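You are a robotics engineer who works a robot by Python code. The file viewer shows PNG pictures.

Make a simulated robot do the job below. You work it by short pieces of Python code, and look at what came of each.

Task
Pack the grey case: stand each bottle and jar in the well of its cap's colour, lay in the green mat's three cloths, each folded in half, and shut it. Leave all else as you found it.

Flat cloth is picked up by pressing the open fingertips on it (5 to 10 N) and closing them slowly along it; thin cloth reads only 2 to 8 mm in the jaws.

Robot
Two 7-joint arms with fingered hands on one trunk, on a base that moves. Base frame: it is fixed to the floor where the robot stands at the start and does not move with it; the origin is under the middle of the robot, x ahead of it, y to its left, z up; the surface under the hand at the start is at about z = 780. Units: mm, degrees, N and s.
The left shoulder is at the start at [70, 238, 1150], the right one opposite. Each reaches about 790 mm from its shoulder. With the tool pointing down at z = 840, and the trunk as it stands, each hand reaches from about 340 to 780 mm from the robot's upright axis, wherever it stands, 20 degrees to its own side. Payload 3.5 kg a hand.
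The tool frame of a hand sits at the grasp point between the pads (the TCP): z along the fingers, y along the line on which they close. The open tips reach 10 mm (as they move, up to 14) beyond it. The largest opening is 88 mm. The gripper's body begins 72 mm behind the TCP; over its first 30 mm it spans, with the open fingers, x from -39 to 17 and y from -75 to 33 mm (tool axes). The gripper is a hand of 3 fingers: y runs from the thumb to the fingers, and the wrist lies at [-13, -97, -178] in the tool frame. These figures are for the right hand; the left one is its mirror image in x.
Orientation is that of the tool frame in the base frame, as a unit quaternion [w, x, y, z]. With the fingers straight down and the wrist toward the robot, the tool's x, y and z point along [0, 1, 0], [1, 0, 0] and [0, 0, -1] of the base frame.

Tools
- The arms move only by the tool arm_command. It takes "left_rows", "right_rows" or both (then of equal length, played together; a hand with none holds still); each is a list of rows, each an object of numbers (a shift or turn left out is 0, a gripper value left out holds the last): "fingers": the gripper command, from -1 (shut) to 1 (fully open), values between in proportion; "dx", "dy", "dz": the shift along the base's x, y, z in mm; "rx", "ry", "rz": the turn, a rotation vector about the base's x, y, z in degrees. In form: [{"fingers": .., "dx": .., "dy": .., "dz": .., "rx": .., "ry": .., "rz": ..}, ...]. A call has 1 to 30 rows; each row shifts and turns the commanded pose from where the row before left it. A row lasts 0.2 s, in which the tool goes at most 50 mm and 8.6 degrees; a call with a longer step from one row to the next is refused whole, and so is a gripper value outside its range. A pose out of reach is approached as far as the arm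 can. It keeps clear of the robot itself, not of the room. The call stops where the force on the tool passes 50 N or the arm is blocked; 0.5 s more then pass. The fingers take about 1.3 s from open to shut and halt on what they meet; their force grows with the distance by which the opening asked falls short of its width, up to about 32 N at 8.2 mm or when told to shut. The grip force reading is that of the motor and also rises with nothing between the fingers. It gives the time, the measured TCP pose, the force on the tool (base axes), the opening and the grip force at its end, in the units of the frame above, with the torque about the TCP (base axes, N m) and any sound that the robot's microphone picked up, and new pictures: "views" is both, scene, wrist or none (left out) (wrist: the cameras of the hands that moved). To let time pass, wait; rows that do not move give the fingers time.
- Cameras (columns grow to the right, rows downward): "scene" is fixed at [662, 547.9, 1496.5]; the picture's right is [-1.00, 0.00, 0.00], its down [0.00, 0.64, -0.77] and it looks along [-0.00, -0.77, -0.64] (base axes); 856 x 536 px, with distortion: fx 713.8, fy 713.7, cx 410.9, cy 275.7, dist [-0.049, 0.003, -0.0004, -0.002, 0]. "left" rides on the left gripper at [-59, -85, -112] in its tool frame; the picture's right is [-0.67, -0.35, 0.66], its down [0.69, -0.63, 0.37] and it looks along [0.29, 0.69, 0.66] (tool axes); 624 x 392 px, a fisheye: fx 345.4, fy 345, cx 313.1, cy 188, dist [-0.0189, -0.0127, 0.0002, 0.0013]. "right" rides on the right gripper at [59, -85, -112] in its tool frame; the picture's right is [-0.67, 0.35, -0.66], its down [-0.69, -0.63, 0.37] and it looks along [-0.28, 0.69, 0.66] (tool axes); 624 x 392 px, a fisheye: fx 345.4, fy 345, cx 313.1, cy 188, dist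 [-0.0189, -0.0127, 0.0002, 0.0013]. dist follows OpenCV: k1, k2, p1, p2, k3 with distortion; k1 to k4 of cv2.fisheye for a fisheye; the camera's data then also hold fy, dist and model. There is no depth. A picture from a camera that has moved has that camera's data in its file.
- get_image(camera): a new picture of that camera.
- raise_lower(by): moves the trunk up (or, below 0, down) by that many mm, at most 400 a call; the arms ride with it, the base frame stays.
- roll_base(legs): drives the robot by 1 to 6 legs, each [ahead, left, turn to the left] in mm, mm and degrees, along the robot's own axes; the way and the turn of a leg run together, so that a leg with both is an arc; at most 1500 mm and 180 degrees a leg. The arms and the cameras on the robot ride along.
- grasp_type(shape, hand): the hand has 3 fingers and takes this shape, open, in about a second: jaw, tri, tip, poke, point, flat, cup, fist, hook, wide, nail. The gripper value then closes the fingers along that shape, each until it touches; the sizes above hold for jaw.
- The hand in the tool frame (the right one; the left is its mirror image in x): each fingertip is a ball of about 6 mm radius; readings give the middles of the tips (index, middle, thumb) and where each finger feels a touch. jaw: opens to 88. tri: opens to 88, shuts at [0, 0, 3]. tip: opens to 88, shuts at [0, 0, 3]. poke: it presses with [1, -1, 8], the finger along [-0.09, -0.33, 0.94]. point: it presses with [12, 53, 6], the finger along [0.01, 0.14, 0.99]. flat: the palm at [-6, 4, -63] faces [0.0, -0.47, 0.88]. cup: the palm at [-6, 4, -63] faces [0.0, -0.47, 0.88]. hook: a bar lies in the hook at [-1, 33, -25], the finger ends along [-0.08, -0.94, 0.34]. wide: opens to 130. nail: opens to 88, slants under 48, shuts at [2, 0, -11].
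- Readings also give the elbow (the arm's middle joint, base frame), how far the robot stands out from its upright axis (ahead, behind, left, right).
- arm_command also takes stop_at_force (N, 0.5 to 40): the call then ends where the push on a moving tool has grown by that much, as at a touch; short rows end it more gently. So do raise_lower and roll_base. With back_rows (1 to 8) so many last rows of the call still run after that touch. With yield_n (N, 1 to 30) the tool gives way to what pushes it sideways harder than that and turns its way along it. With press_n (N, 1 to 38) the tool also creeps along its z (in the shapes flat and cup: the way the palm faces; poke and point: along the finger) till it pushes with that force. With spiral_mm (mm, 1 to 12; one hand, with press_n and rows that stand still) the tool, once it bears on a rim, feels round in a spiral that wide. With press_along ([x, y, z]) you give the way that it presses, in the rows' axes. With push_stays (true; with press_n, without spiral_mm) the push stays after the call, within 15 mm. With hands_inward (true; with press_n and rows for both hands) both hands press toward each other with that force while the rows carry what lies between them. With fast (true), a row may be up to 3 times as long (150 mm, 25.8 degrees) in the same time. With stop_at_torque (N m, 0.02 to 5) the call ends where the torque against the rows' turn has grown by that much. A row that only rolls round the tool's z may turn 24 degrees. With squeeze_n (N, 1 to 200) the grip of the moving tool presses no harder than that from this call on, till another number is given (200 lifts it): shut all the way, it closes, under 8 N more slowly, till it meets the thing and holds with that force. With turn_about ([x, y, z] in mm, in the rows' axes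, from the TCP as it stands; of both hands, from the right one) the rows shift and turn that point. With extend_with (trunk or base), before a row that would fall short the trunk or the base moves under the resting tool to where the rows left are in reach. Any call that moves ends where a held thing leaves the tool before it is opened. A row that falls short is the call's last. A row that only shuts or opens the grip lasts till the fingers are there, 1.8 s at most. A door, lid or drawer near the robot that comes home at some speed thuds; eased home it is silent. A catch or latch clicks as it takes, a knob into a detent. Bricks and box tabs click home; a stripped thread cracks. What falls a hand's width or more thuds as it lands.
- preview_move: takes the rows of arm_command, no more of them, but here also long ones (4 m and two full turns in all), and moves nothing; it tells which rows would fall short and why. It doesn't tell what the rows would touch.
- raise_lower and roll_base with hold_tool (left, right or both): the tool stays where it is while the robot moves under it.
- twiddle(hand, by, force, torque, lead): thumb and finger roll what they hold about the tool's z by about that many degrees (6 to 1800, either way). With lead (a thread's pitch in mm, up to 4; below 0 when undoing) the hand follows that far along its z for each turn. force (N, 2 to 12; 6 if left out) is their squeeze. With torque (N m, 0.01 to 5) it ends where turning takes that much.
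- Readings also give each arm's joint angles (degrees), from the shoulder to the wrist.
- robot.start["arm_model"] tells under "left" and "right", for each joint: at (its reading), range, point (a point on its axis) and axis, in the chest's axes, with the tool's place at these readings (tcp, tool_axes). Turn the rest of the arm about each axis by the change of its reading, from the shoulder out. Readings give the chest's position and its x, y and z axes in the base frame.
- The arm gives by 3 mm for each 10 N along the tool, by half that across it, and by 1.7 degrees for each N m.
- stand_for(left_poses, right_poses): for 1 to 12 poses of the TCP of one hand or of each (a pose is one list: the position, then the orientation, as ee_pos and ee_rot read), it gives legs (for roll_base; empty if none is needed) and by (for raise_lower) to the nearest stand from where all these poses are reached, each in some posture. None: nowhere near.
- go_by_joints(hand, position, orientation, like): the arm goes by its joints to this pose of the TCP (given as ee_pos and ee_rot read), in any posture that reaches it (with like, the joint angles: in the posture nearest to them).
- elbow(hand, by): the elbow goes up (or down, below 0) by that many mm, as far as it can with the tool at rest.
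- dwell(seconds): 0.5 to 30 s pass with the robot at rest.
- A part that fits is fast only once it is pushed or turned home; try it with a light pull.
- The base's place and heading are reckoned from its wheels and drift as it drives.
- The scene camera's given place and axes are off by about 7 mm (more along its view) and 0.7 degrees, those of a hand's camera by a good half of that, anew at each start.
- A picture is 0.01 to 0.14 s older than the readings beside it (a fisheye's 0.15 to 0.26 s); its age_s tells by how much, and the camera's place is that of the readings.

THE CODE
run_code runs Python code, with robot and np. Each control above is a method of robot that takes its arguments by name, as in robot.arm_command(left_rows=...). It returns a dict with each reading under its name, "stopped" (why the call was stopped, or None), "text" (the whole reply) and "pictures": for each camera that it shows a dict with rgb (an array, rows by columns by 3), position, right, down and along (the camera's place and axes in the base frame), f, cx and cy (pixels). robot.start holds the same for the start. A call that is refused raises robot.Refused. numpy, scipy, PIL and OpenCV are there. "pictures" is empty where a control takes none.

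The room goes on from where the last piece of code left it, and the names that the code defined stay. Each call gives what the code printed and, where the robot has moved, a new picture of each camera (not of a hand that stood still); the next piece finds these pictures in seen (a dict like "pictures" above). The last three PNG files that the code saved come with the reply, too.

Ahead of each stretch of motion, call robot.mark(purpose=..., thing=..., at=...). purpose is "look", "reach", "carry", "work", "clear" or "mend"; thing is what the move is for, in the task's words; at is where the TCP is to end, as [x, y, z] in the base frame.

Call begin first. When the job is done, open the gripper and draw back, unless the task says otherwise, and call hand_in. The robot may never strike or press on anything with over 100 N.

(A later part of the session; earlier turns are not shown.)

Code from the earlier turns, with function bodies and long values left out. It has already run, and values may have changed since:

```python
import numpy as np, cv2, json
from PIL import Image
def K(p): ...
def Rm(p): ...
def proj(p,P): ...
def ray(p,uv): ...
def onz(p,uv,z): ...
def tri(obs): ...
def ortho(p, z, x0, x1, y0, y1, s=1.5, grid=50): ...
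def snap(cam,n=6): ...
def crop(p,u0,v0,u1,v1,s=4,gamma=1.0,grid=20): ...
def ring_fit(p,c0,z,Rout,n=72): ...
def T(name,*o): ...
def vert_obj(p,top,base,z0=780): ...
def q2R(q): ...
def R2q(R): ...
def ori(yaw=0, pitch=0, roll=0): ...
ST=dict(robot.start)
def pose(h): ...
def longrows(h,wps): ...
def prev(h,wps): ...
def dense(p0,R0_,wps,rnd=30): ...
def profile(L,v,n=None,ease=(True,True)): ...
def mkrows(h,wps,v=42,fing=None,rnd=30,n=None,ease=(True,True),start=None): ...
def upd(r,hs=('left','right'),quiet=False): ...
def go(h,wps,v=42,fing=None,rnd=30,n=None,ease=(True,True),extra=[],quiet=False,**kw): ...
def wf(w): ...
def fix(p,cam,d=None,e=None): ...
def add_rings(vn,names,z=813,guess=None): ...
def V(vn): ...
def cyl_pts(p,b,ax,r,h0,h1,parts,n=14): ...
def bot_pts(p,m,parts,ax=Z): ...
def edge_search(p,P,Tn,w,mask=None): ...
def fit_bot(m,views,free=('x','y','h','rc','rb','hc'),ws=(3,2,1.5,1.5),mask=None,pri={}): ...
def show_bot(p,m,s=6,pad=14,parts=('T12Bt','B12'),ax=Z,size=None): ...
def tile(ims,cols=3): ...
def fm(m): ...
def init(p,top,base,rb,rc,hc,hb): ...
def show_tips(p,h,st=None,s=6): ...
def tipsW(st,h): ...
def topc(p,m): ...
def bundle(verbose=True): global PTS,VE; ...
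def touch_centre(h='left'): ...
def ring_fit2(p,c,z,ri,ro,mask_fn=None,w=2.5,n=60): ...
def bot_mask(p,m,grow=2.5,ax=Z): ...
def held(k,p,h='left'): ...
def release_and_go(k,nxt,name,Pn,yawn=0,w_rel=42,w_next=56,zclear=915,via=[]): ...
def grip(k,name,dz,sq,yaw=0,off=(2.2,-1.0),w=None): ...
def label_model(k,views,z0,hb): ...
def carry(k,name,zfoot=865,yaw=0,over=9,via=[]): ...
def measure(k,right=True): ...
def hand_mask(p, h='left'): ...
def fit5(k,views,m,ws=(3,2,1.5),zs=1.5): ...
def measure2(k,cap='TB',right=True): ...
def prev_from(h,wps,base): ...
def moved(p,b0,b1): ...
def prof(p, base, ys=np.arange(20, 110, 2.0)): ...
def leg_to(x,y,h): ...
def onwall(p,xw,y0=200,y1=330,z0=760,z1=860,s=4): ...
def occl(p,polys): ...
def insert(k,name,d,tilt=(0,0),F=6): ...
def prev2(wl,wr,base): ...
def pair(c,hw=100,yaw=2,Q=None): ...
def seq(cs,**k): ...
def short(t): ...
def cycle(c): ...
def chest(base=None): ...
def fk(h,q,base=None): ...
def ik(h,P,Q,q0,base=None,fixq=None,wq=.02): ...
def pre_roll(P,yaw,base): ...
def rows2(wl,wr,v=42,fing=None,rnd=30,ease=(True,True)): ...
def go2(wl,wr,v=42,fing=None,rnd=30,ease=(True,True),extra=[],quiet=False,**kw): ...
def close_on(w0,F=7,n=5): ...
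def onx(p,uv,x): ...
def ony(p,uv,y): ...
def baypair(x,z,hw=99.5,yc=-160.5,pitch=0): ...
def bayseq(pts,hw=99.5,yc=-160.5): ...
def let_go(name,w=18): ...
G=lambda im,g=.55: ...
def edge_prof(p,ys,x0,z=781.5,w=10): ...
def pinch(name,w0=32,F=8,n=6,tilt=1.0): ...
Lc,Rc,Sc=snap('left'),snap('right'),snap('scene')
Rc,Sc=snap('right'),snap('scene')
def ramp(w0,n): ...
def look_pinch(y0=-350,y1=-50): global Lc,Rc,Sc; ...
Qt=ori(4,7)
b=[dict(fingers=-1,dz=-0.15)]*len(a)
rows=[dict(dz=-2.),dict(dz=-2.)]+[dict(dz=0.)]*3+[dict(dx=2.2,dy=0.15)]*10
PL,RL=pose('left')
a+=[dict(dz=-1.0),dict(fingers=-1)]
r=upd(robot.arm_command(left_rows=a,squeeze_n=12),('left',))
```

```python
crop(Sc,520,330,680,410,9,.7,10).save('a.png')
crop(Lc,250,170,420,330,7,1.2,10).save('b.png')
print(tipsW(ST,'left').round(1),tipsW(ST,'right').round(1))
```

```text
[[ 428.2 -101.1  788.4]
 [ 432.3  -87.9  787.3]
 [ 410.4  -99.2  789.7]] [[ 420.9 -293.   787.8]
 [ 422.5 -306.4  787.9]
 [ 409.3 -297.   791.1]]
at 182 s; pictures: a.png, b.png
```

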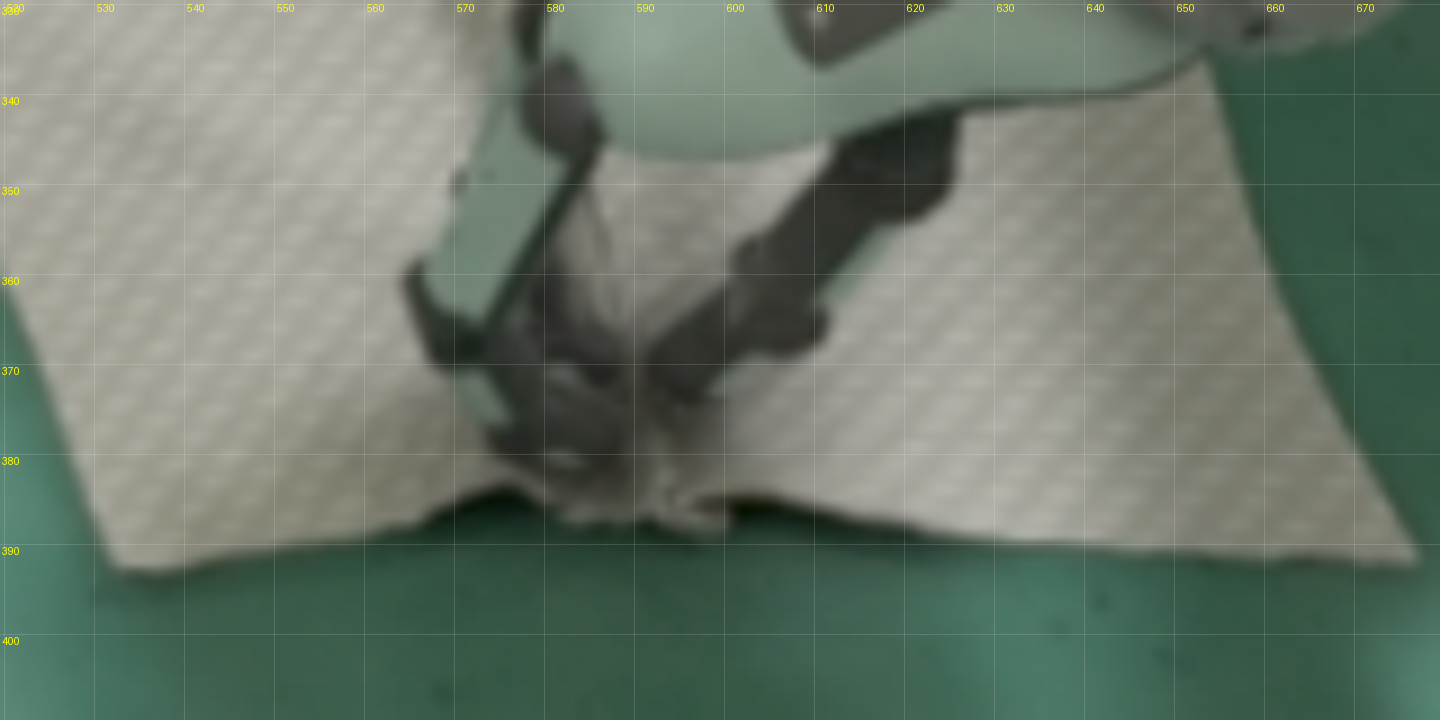

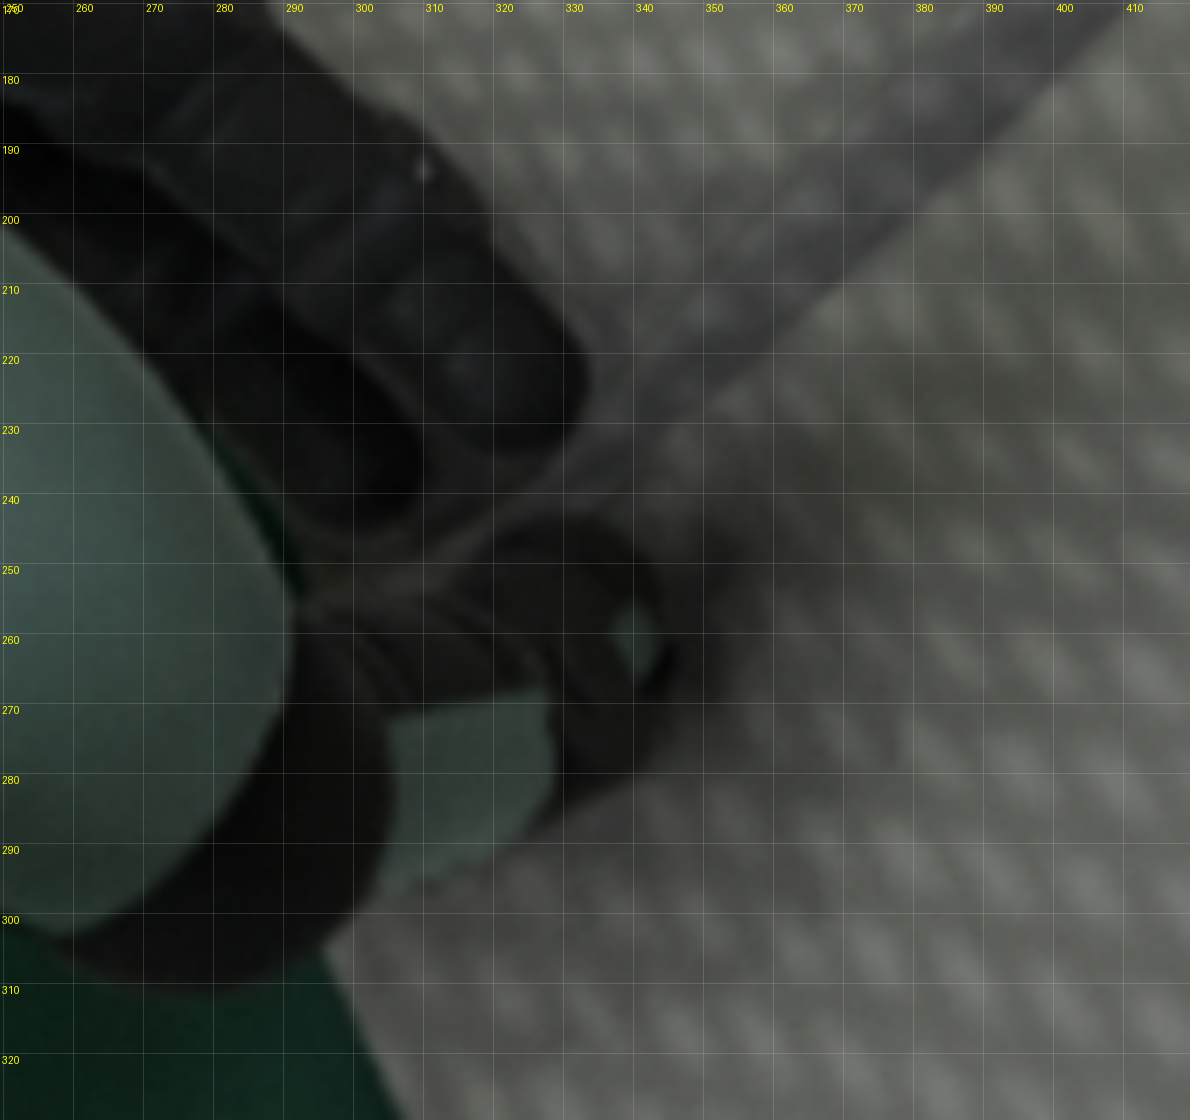

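```python
import inspect
look_pinch()
Image.fromarray(Sc['rgb']).resize((1284,804),Image.BICUBIC).save('c.png')
print(ST['text'])
```

```text
t: 181.9
left_ee_pos: [417.0, -97.8, 789.2]
left_ee_rot: [0.002, 0.681, 0.733, 0.004]
left_force: [0.4, 2.0, 3.0]
left_torque: [-0.18, -0.17, -0.17]
left_width: 22.9
left_gripper_force: 12.2
left_shape: jaw
left_fingertips: [[-4.1, 10.9, 0.9], [8.7, 16.0, 2.1], [-0.9, -6.7, -0.6]]
left_joint angles: [40.8, 22.7, -60.8, 115.4, 45.3, -122.9, 118.3]
left_elbow: [248.0, 181.0, 912.0]
right_ee_pos: [413.7, -298.1, 790.8]
right_ee_rot: [0.004, 0.681, 0.733, 0.001]
right_force: [1.8, -1.3, -0.8]
right_torque: [0.21, 0.1, 0.2]
right_width: 8.1
right_gripper_force: 11.7
right_shape: jaw
right_fingertips: [[4.6, 7.5, 3.0], [-8.9, 8.1, 3.0], [1.4, -4.3, -0.3]]
right_joint angles: [34.1, 56.1, -57.2, 131.1, 42.4, -94.6, 103.1]
right_elbow: [221.0, -588.0, 988.0]
left joints allow a turn about the tool's z of: [320.0, -40.0]
trunk travel left (down, up): [-226.0, 229.0]
robot x, y, heading: [13.5, -131.3, 1.5]
stands out: [450.0, 250.0, 370.0, 530.0]
chest position: [28.6, -132.7, 1149.0]
chest axes: [[0.9897, 0.0259, -0.1408], [-0.0261, 0.9997, 0.0007], [0.1408, 0.003, 0.99]]
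at 182 s; pictures: a.png, b.png, c.png
```

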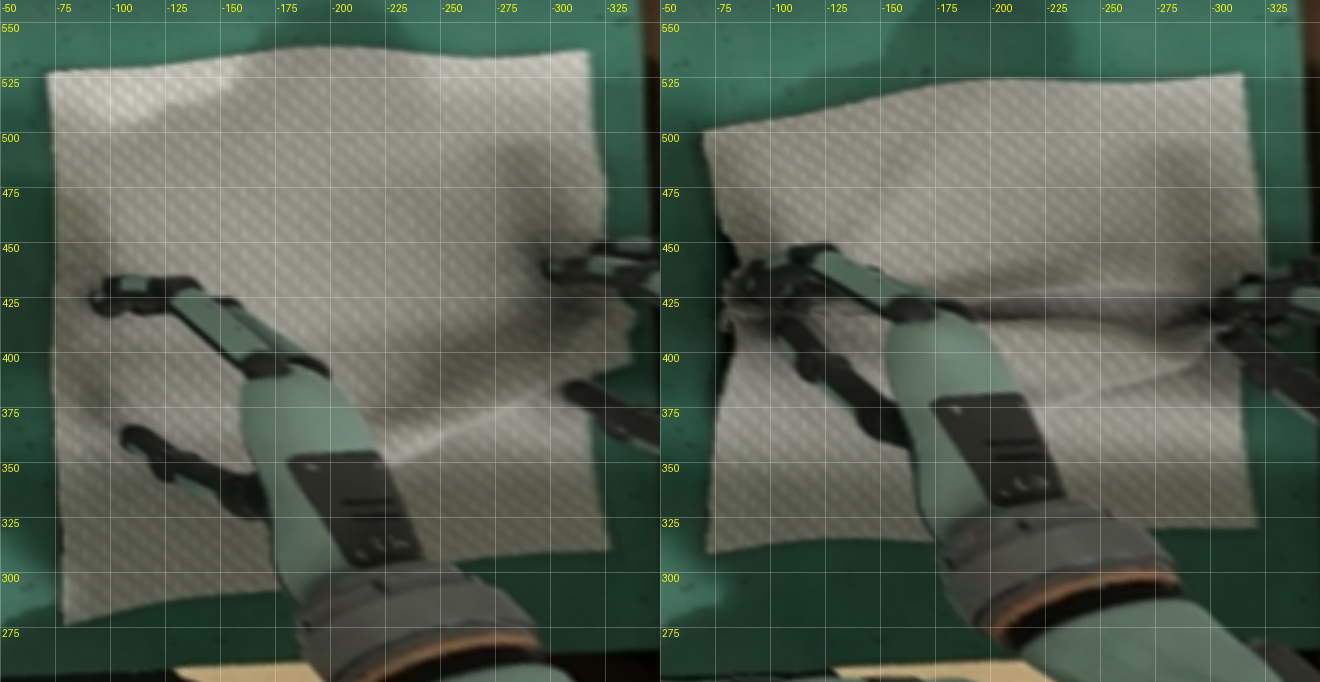

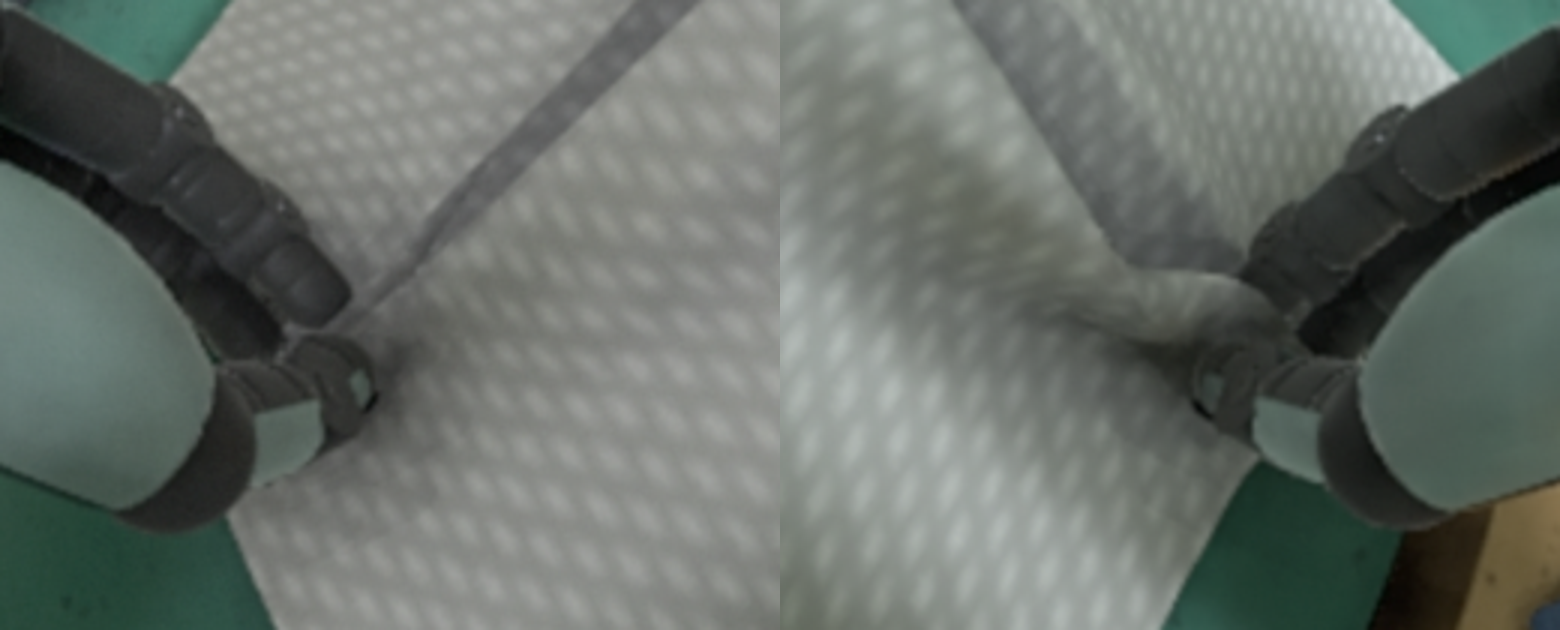

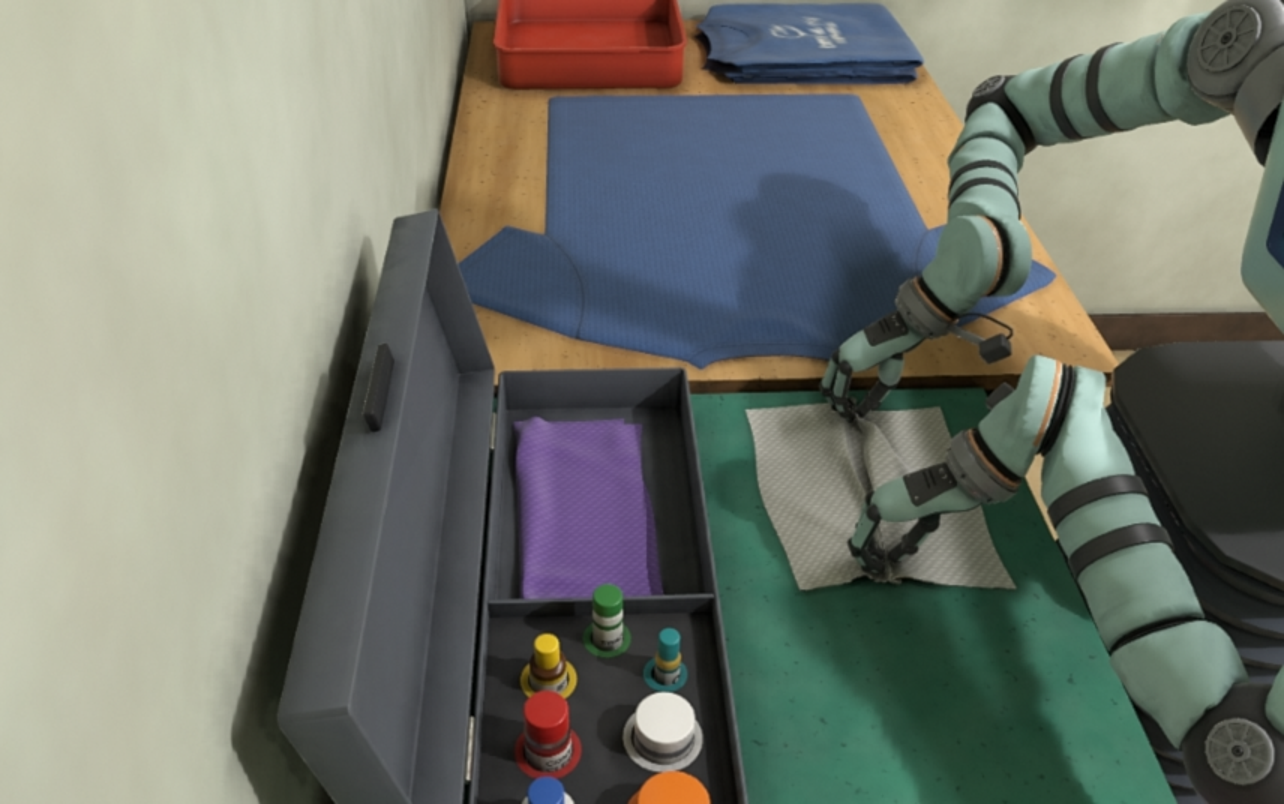

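```python
robot.mark(purpose='reach',thing='white cloth',at=[417,-98,789])
r=upd(robot.arm_command(left_rows=[dict(fingers=-1.)],squeeze_n=30),('left',))
print(ST['left_fingertips'])
look_pinch()
```

```text
left t 183.0 pos [416.6, -98.1, 790.5] roll,pitch,yaw [0.1 0.5 4.2] F [-0.1, 1.2, 6.8] w 8.1 g 29.9 q [40.8, 22.6, -60.6, 115.5, 45.5, -123.1, 118.4] elb [248.0, 181.0, 912.0]
  stopped: None {'left_mean force': [-0.99, 1.02, 6.41], 'right_mean force': [1.87, -0.79, -0.01], "left joints allow a turn about the tool's z of": [320.0, -40.0]}
[[-4.7, 8.9, 2.2], [9.1, 5.1, 0.4], [-2.2, -3.9, -0.4]]
at 183 s; pictures: scene, left, a.png, b.png
```

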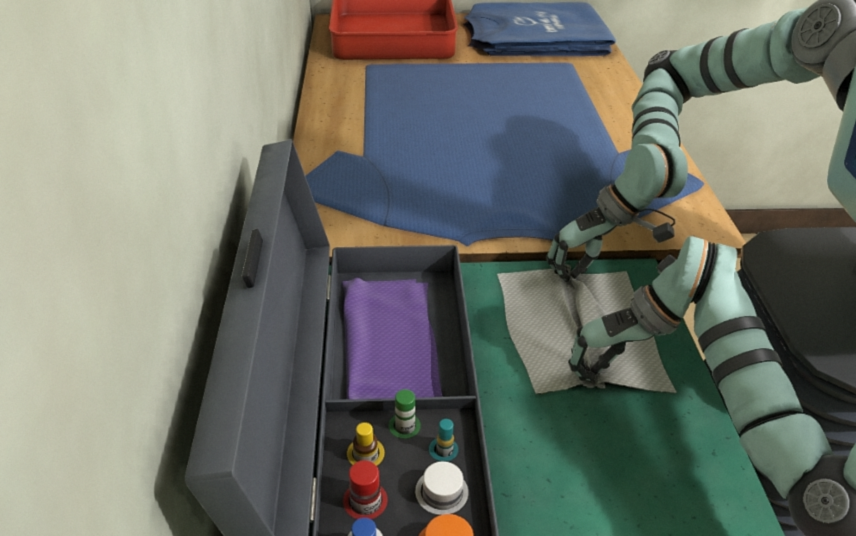

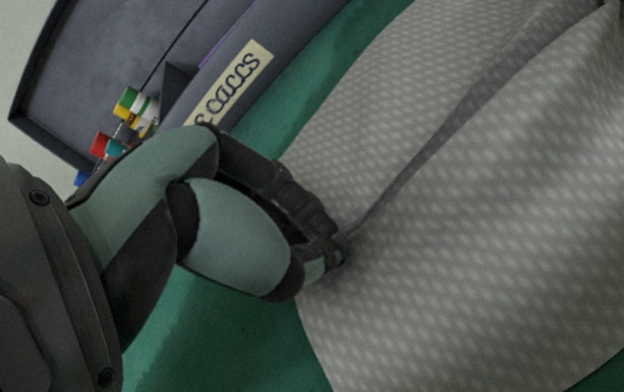

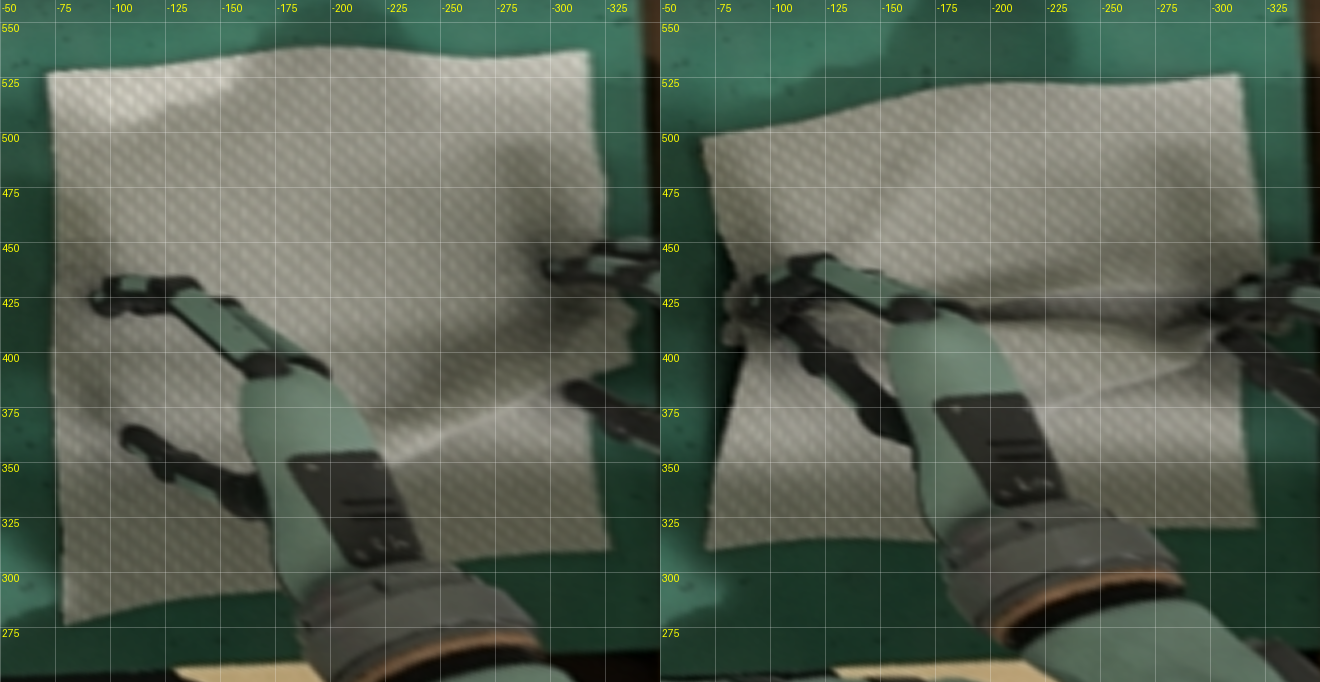

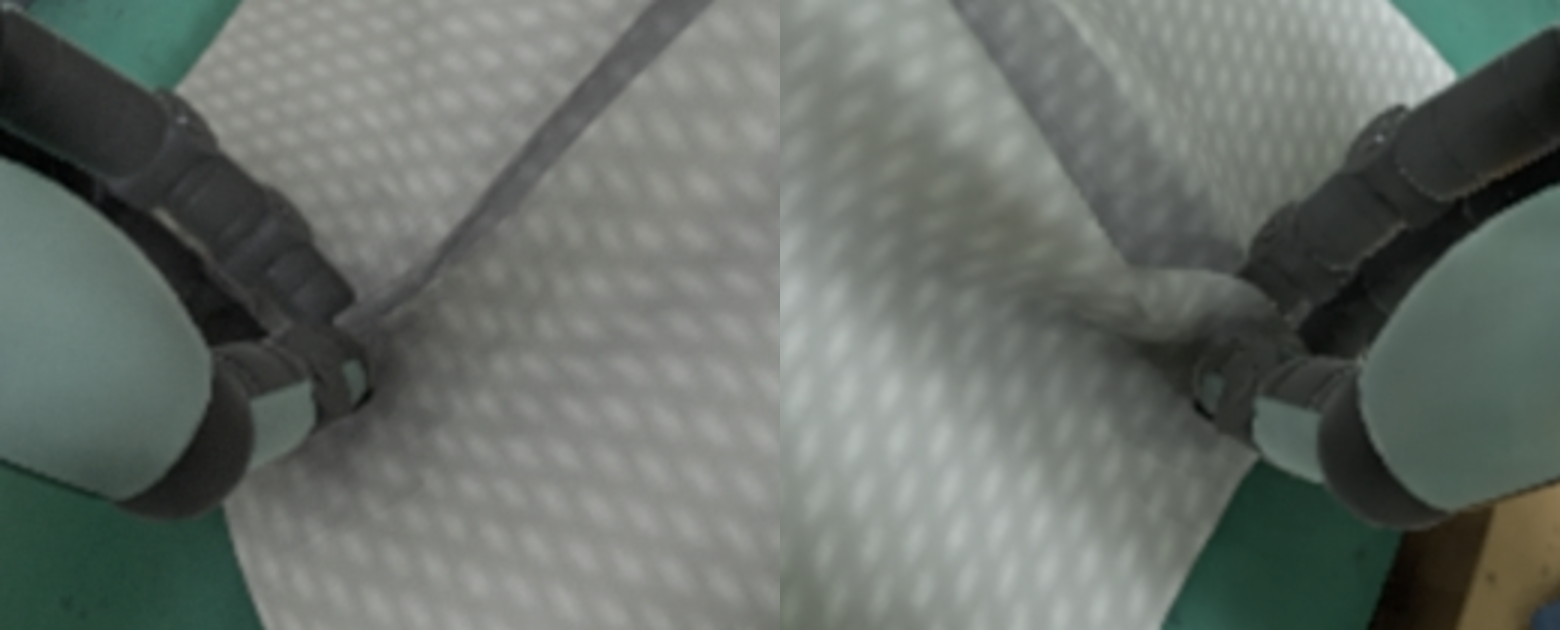

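```python
robot.mark(purpose='carry',thing='white cloth',at=[417,-98,835])
PL,QL=pose('left');PR,QR=pose('right')
r=go2([(PL+[0,0,45],QL)],[(PR+[0,0,45],QR)],v=14)
look_pinch()
```

```text
left t 184.6 pos [416.7, -97.9, 833.2] roll,pitch,yaw [0.2 0.4 4.3] F [0.6, 0.0, -0.7] w 0.0 g 29.9 q [40.8, 19.8, -54.3, 120.4, 53.9, -135.7, 120.5] elb [250.0, 168.0, 909.0]
right t 184.6 pos [413.8, -297.8, 834.6] roll,pitch,yaw [-0.3  0.3  4.2] F [1.4, 1.9, 0.9] w 8.1 g 11.7 q [37.3, 58.0, -53.0, 136.7, 52.5, -102.4, 105.8] elb [233.0, -591.0, 1004.0]
  stopped: None {"left joints allow a turn about the tool's z of": [330.0, -30.0], "right joints allow a turn about the tool's z of": [30.0, -310.0]}
at 185 s; pictures: scene, right, left, a.png, b.png
```

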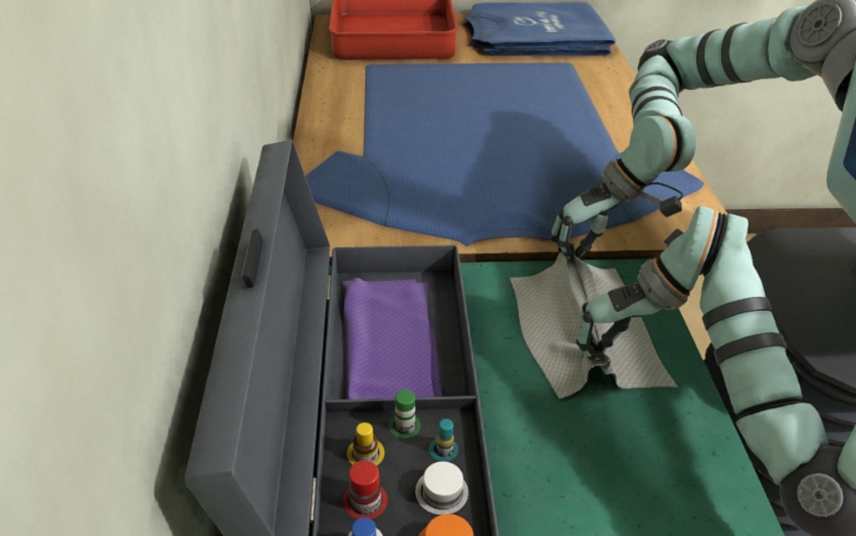

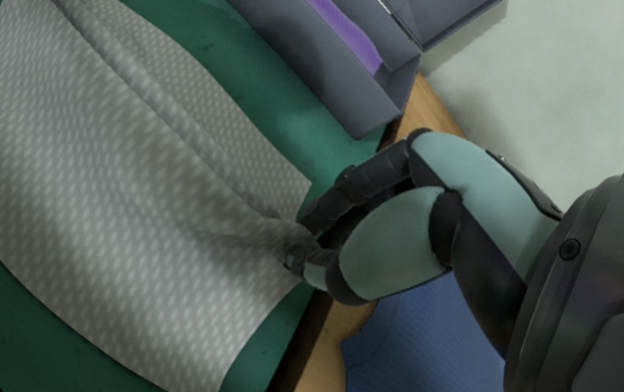

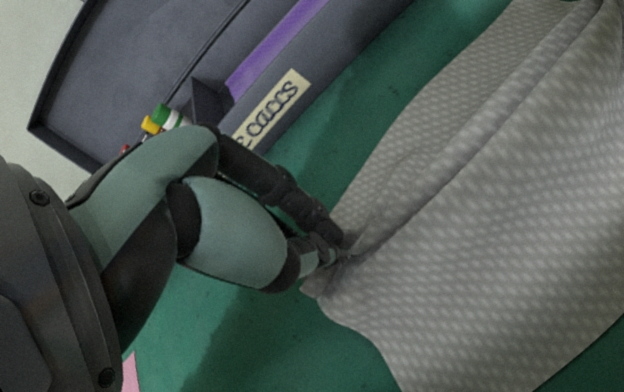

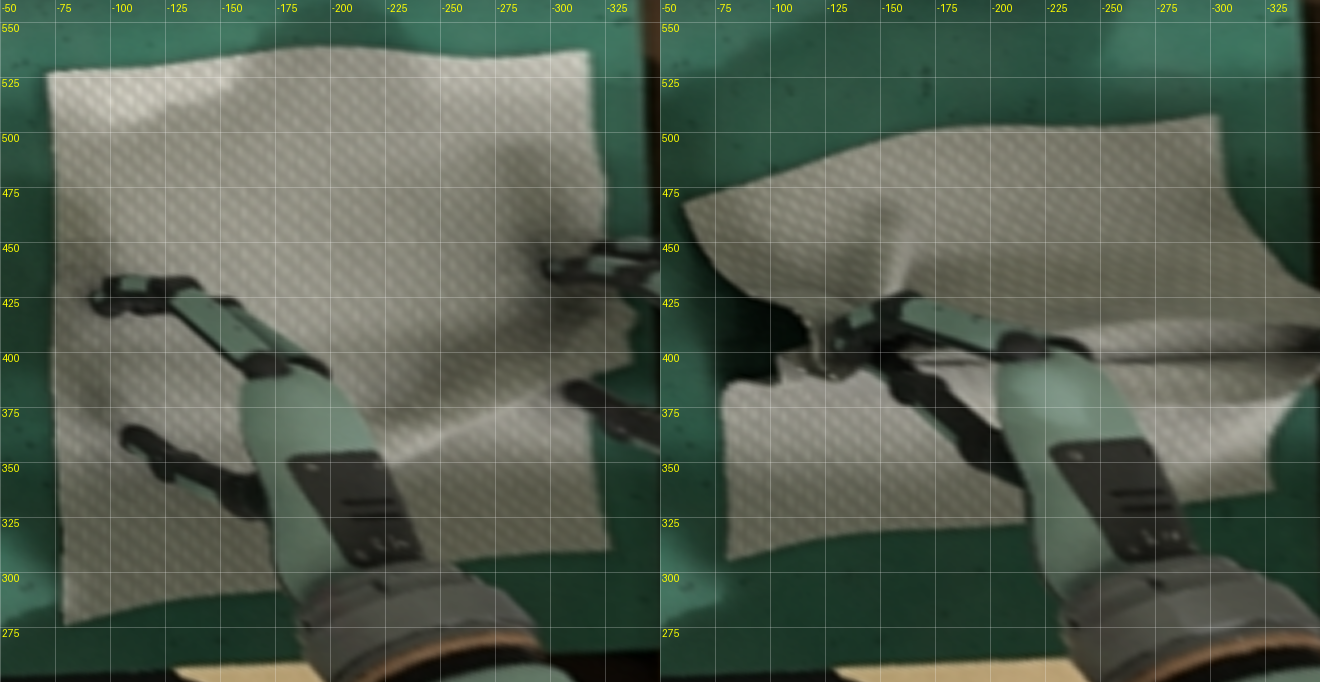

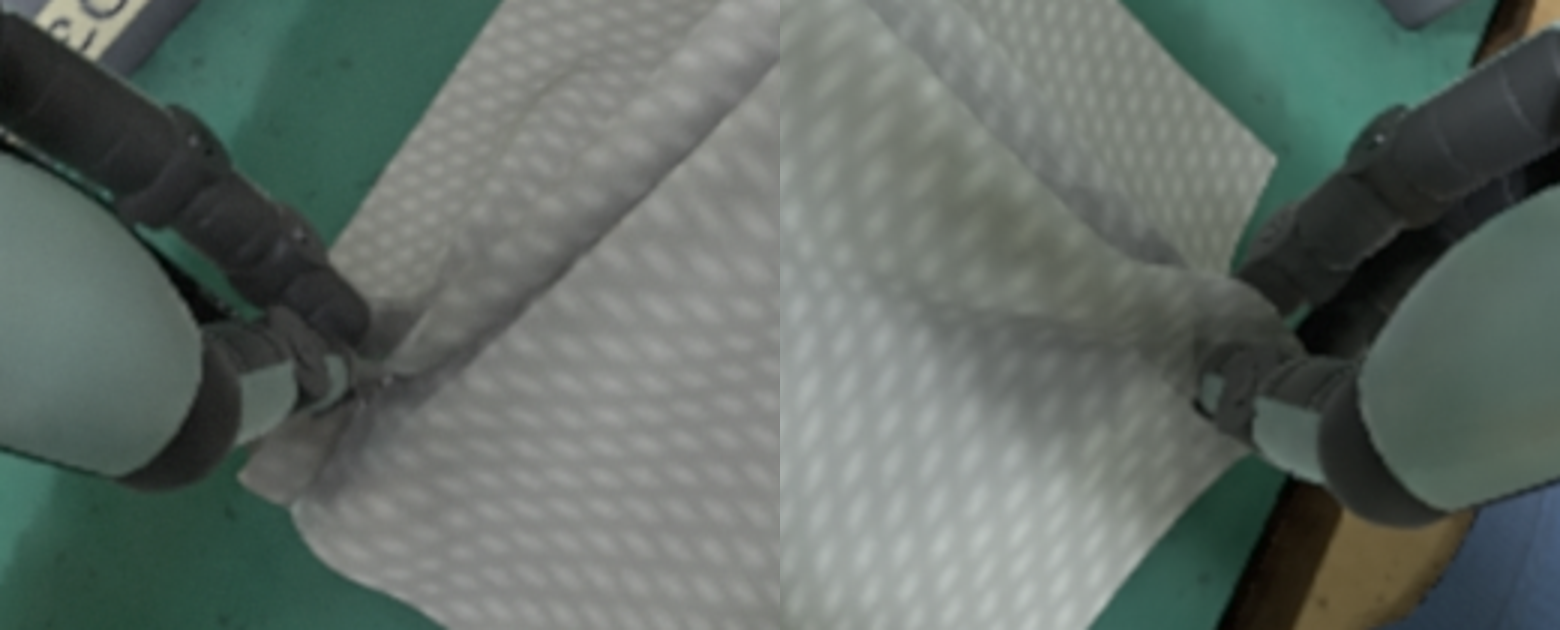

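```python
Lc,Rc,Sc=snap('left',10),snap('right',10),snap('scene',10)
crop(Sc,500,230,700,410,7,.75,10).save('a.png')
crop(Lc,250,150,450,392,6,.75,10).save('b.png')
crop(Rc,0,0,340,392,3,.8,20).save('c.png')
print(tipsW(ST,'left'),tipsW(ST,'right'))
for c,p in (('scene',Sc),('left',Lc)):
    print(c,proj(fix(p,c),tipsW(ST,'left')))
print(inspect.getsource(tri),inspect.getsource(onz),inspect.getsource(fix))
```

```text
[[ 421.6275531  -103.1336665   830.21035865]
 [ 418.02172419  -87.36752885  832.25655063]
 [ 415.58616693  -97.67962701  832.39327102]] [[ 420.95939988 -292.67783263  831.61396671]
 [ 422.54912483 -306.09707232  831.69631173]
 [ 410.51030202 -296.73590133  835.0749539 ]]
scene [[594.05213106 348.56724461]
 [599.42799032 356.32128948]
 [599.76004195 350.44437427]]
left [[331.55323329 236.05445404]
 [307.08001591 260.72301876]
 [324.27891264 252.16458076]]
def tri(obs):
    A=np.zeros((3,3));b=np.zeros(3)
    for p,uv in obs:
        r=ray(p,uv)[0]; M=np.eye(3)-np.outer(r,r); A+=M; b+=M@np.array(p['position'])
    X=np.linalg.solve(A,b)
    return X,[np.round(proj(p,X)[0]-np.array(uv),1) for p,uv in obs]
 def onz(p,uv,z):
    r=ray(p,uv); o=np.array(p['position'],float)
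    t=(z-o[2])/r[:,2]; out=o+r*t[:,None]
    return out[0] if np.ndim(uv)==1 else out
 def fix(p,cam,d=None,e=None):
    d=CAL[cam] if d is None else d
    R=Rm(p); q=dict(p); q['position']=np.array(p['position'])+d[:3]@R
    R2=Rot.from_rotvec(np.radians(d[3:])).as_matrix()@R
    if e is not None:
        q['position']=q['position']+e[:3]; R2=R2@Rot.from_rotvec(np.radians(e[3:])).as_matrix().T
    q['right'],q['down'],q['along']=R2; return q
at 185 s; pictures: a.png, b.png, c.png
```

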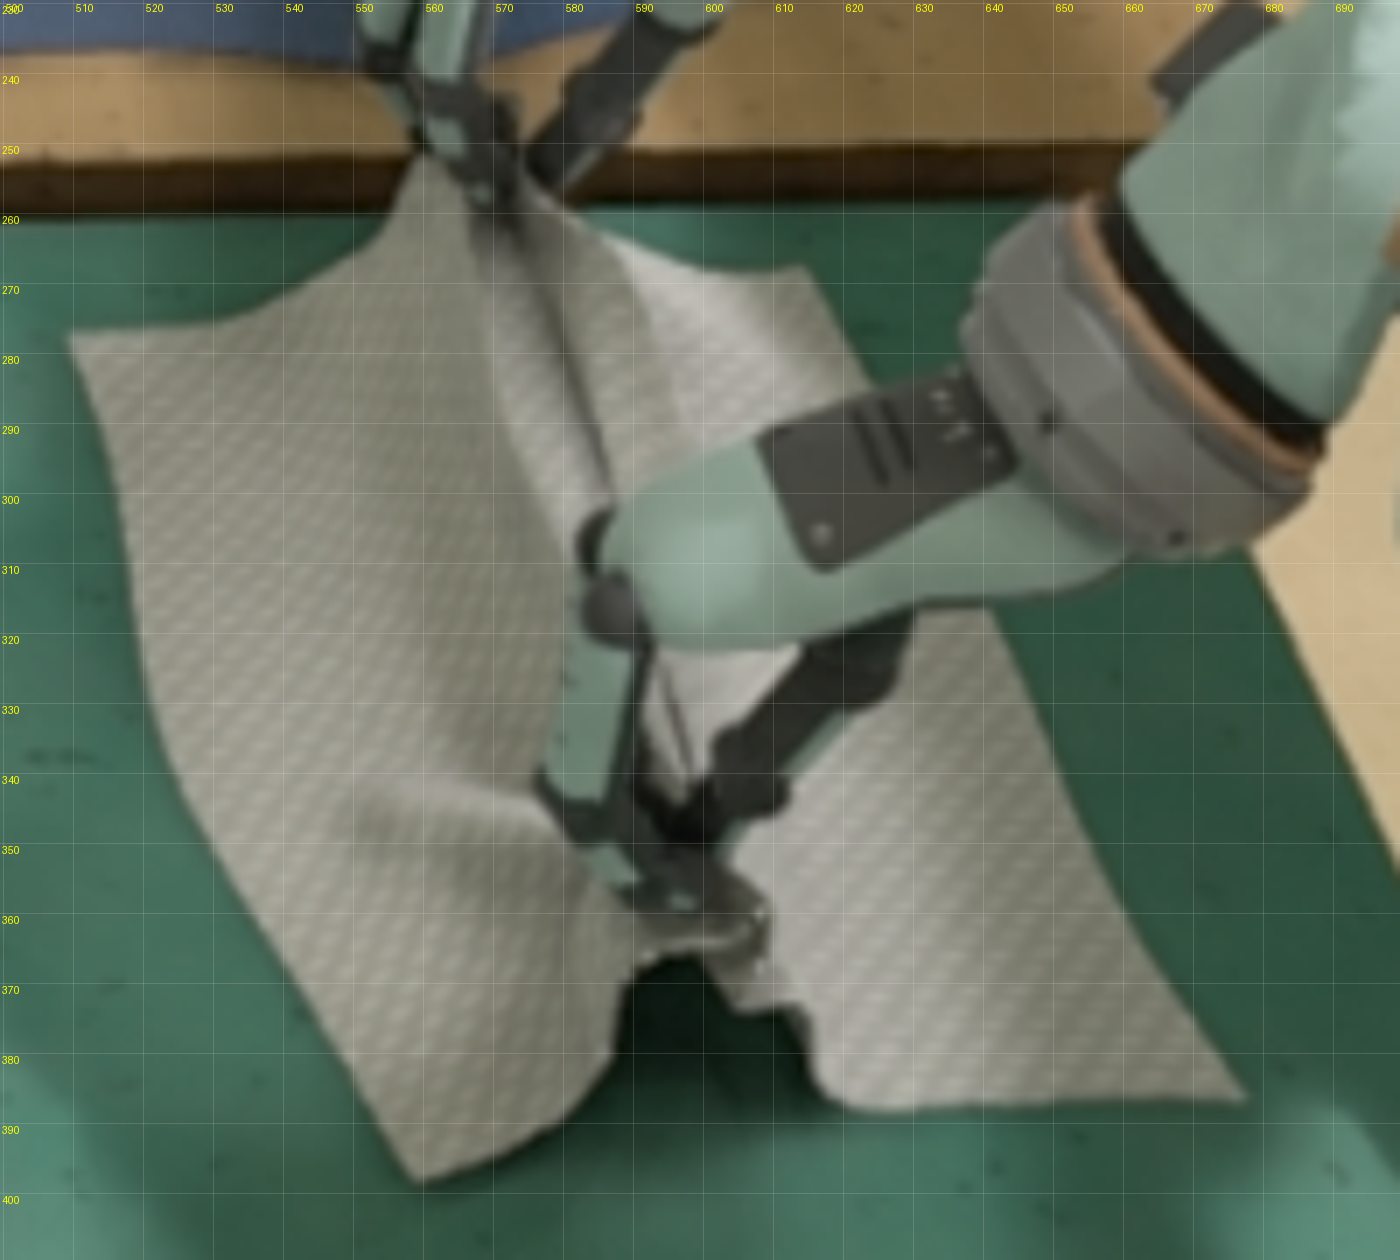

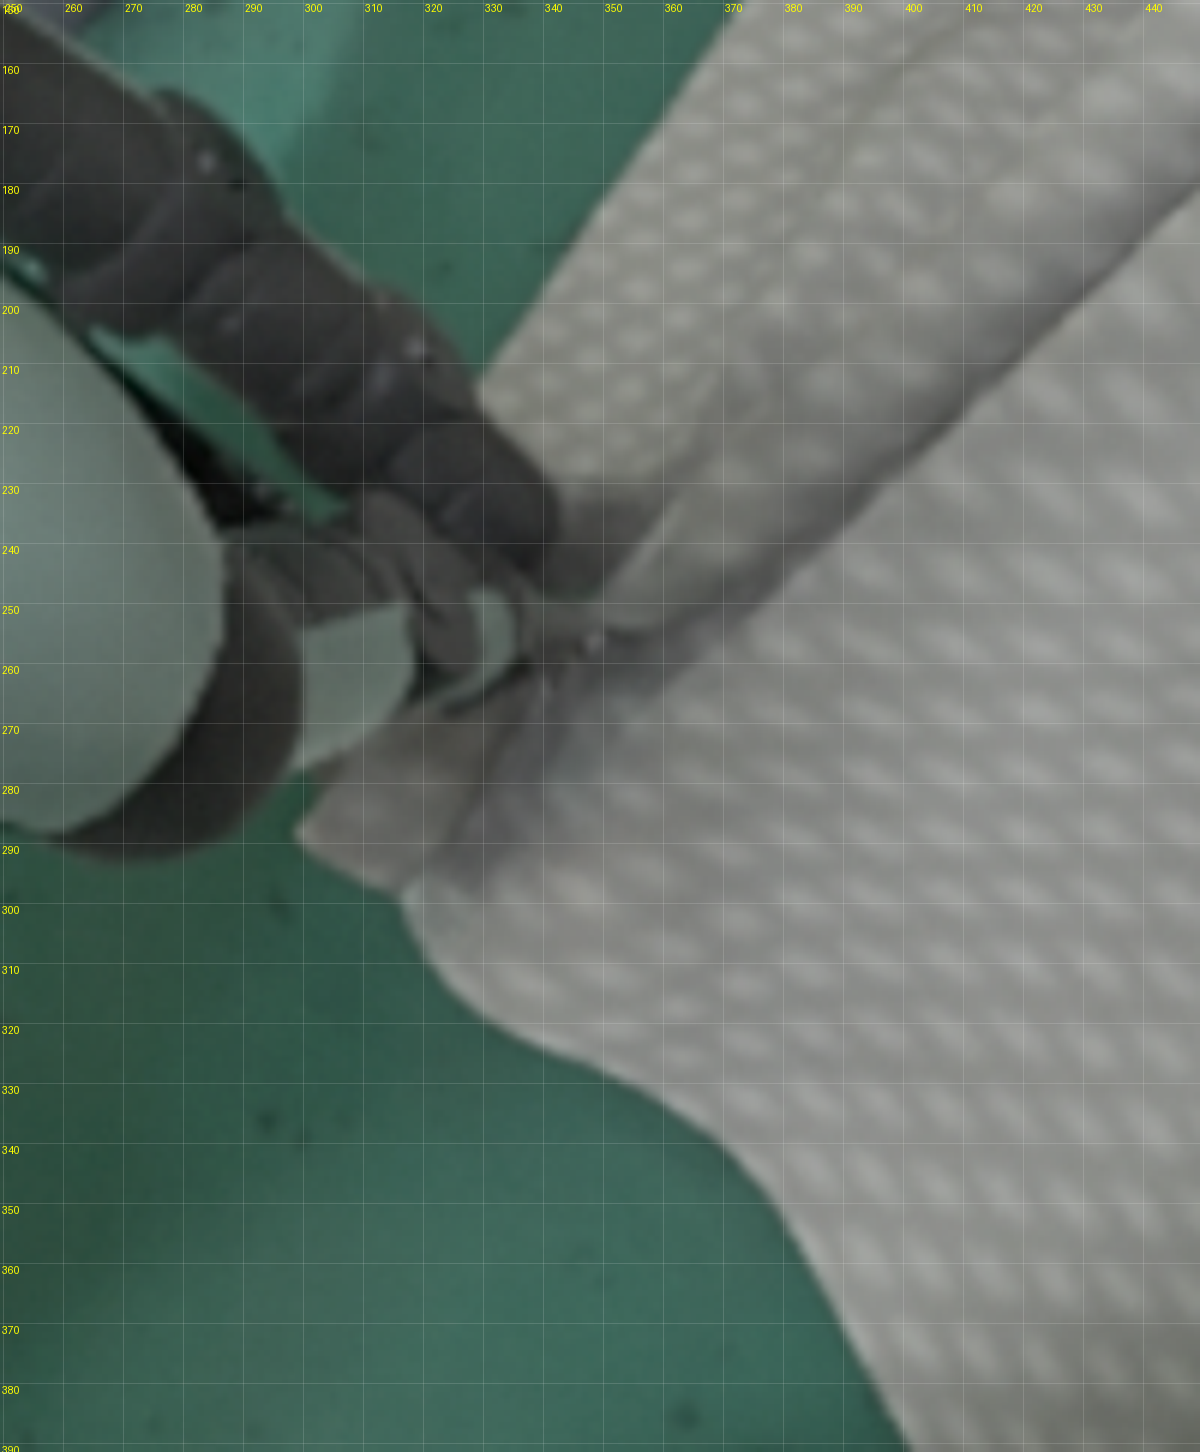

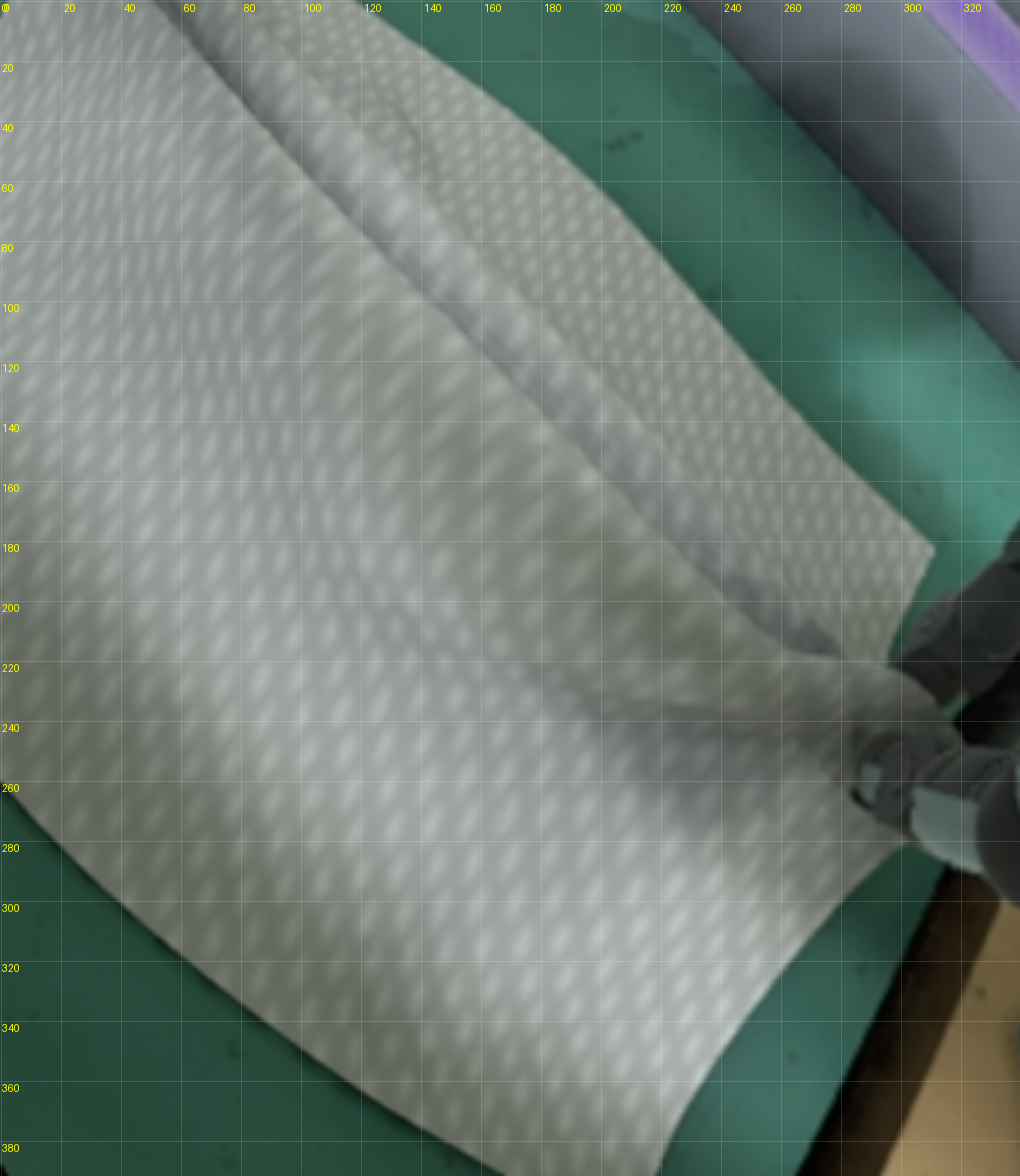

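```python
robot.mark(purpose='mend',thing='white cloth',at=[462,-98,822])
PL,QL=pose('left')
r=go('left',[(np.array([419,-98,816.]),ori(4,0))],v=10,extra=[dict(fingers=wf(22))])
r=go('left',[(np.array([425,-98,836.]),ori(4,0)),(np.array([458,-98,826.]),ori(4,0))],v=20,rnd=15)
Lc,Rc,Sc=snap('left',8),snap('right',8),snap('scene',8)
crop(Sc,500,230,700,410,6,.75,10).save('a.png')
ortho(fix(Sc,'scene'),781.5,270,560,-350,-30,3,25).save('b.png')
```

```text
left t 186.2 pos [419.2, -97.5, 816.4] roll,pitch,yaw [-0.3  0.3  3.8] F [-1.6, 1.4, -0.3] w 21.8 g 0.0 q [41.1, 21.7, -56.7, 118.5, 50.3, -128.9, 118.5] elb [251.0, 177.0, 912.0]
  stopped: None {"left joints allow a turn about the tool's z of": [320.0, -40.0]}
left t 187.7 pos [458.2, -98.6, 825.3] roll,pitch,yaw [ 0.3 -0.3  3.9] F [-0.9, 1.7, -0.1] w 21.8 g 0.2 q [46.0, 21.5, -53.9, 112.0, 52.4, -124.4, 113.9] elb [273.0, 171.0, 930.0]
  stopped: None {"left joints allow a turn about the tool's z of": [320.0, -40.0]}
at 188 s; pictures: scene, left, a.png, b.png
```

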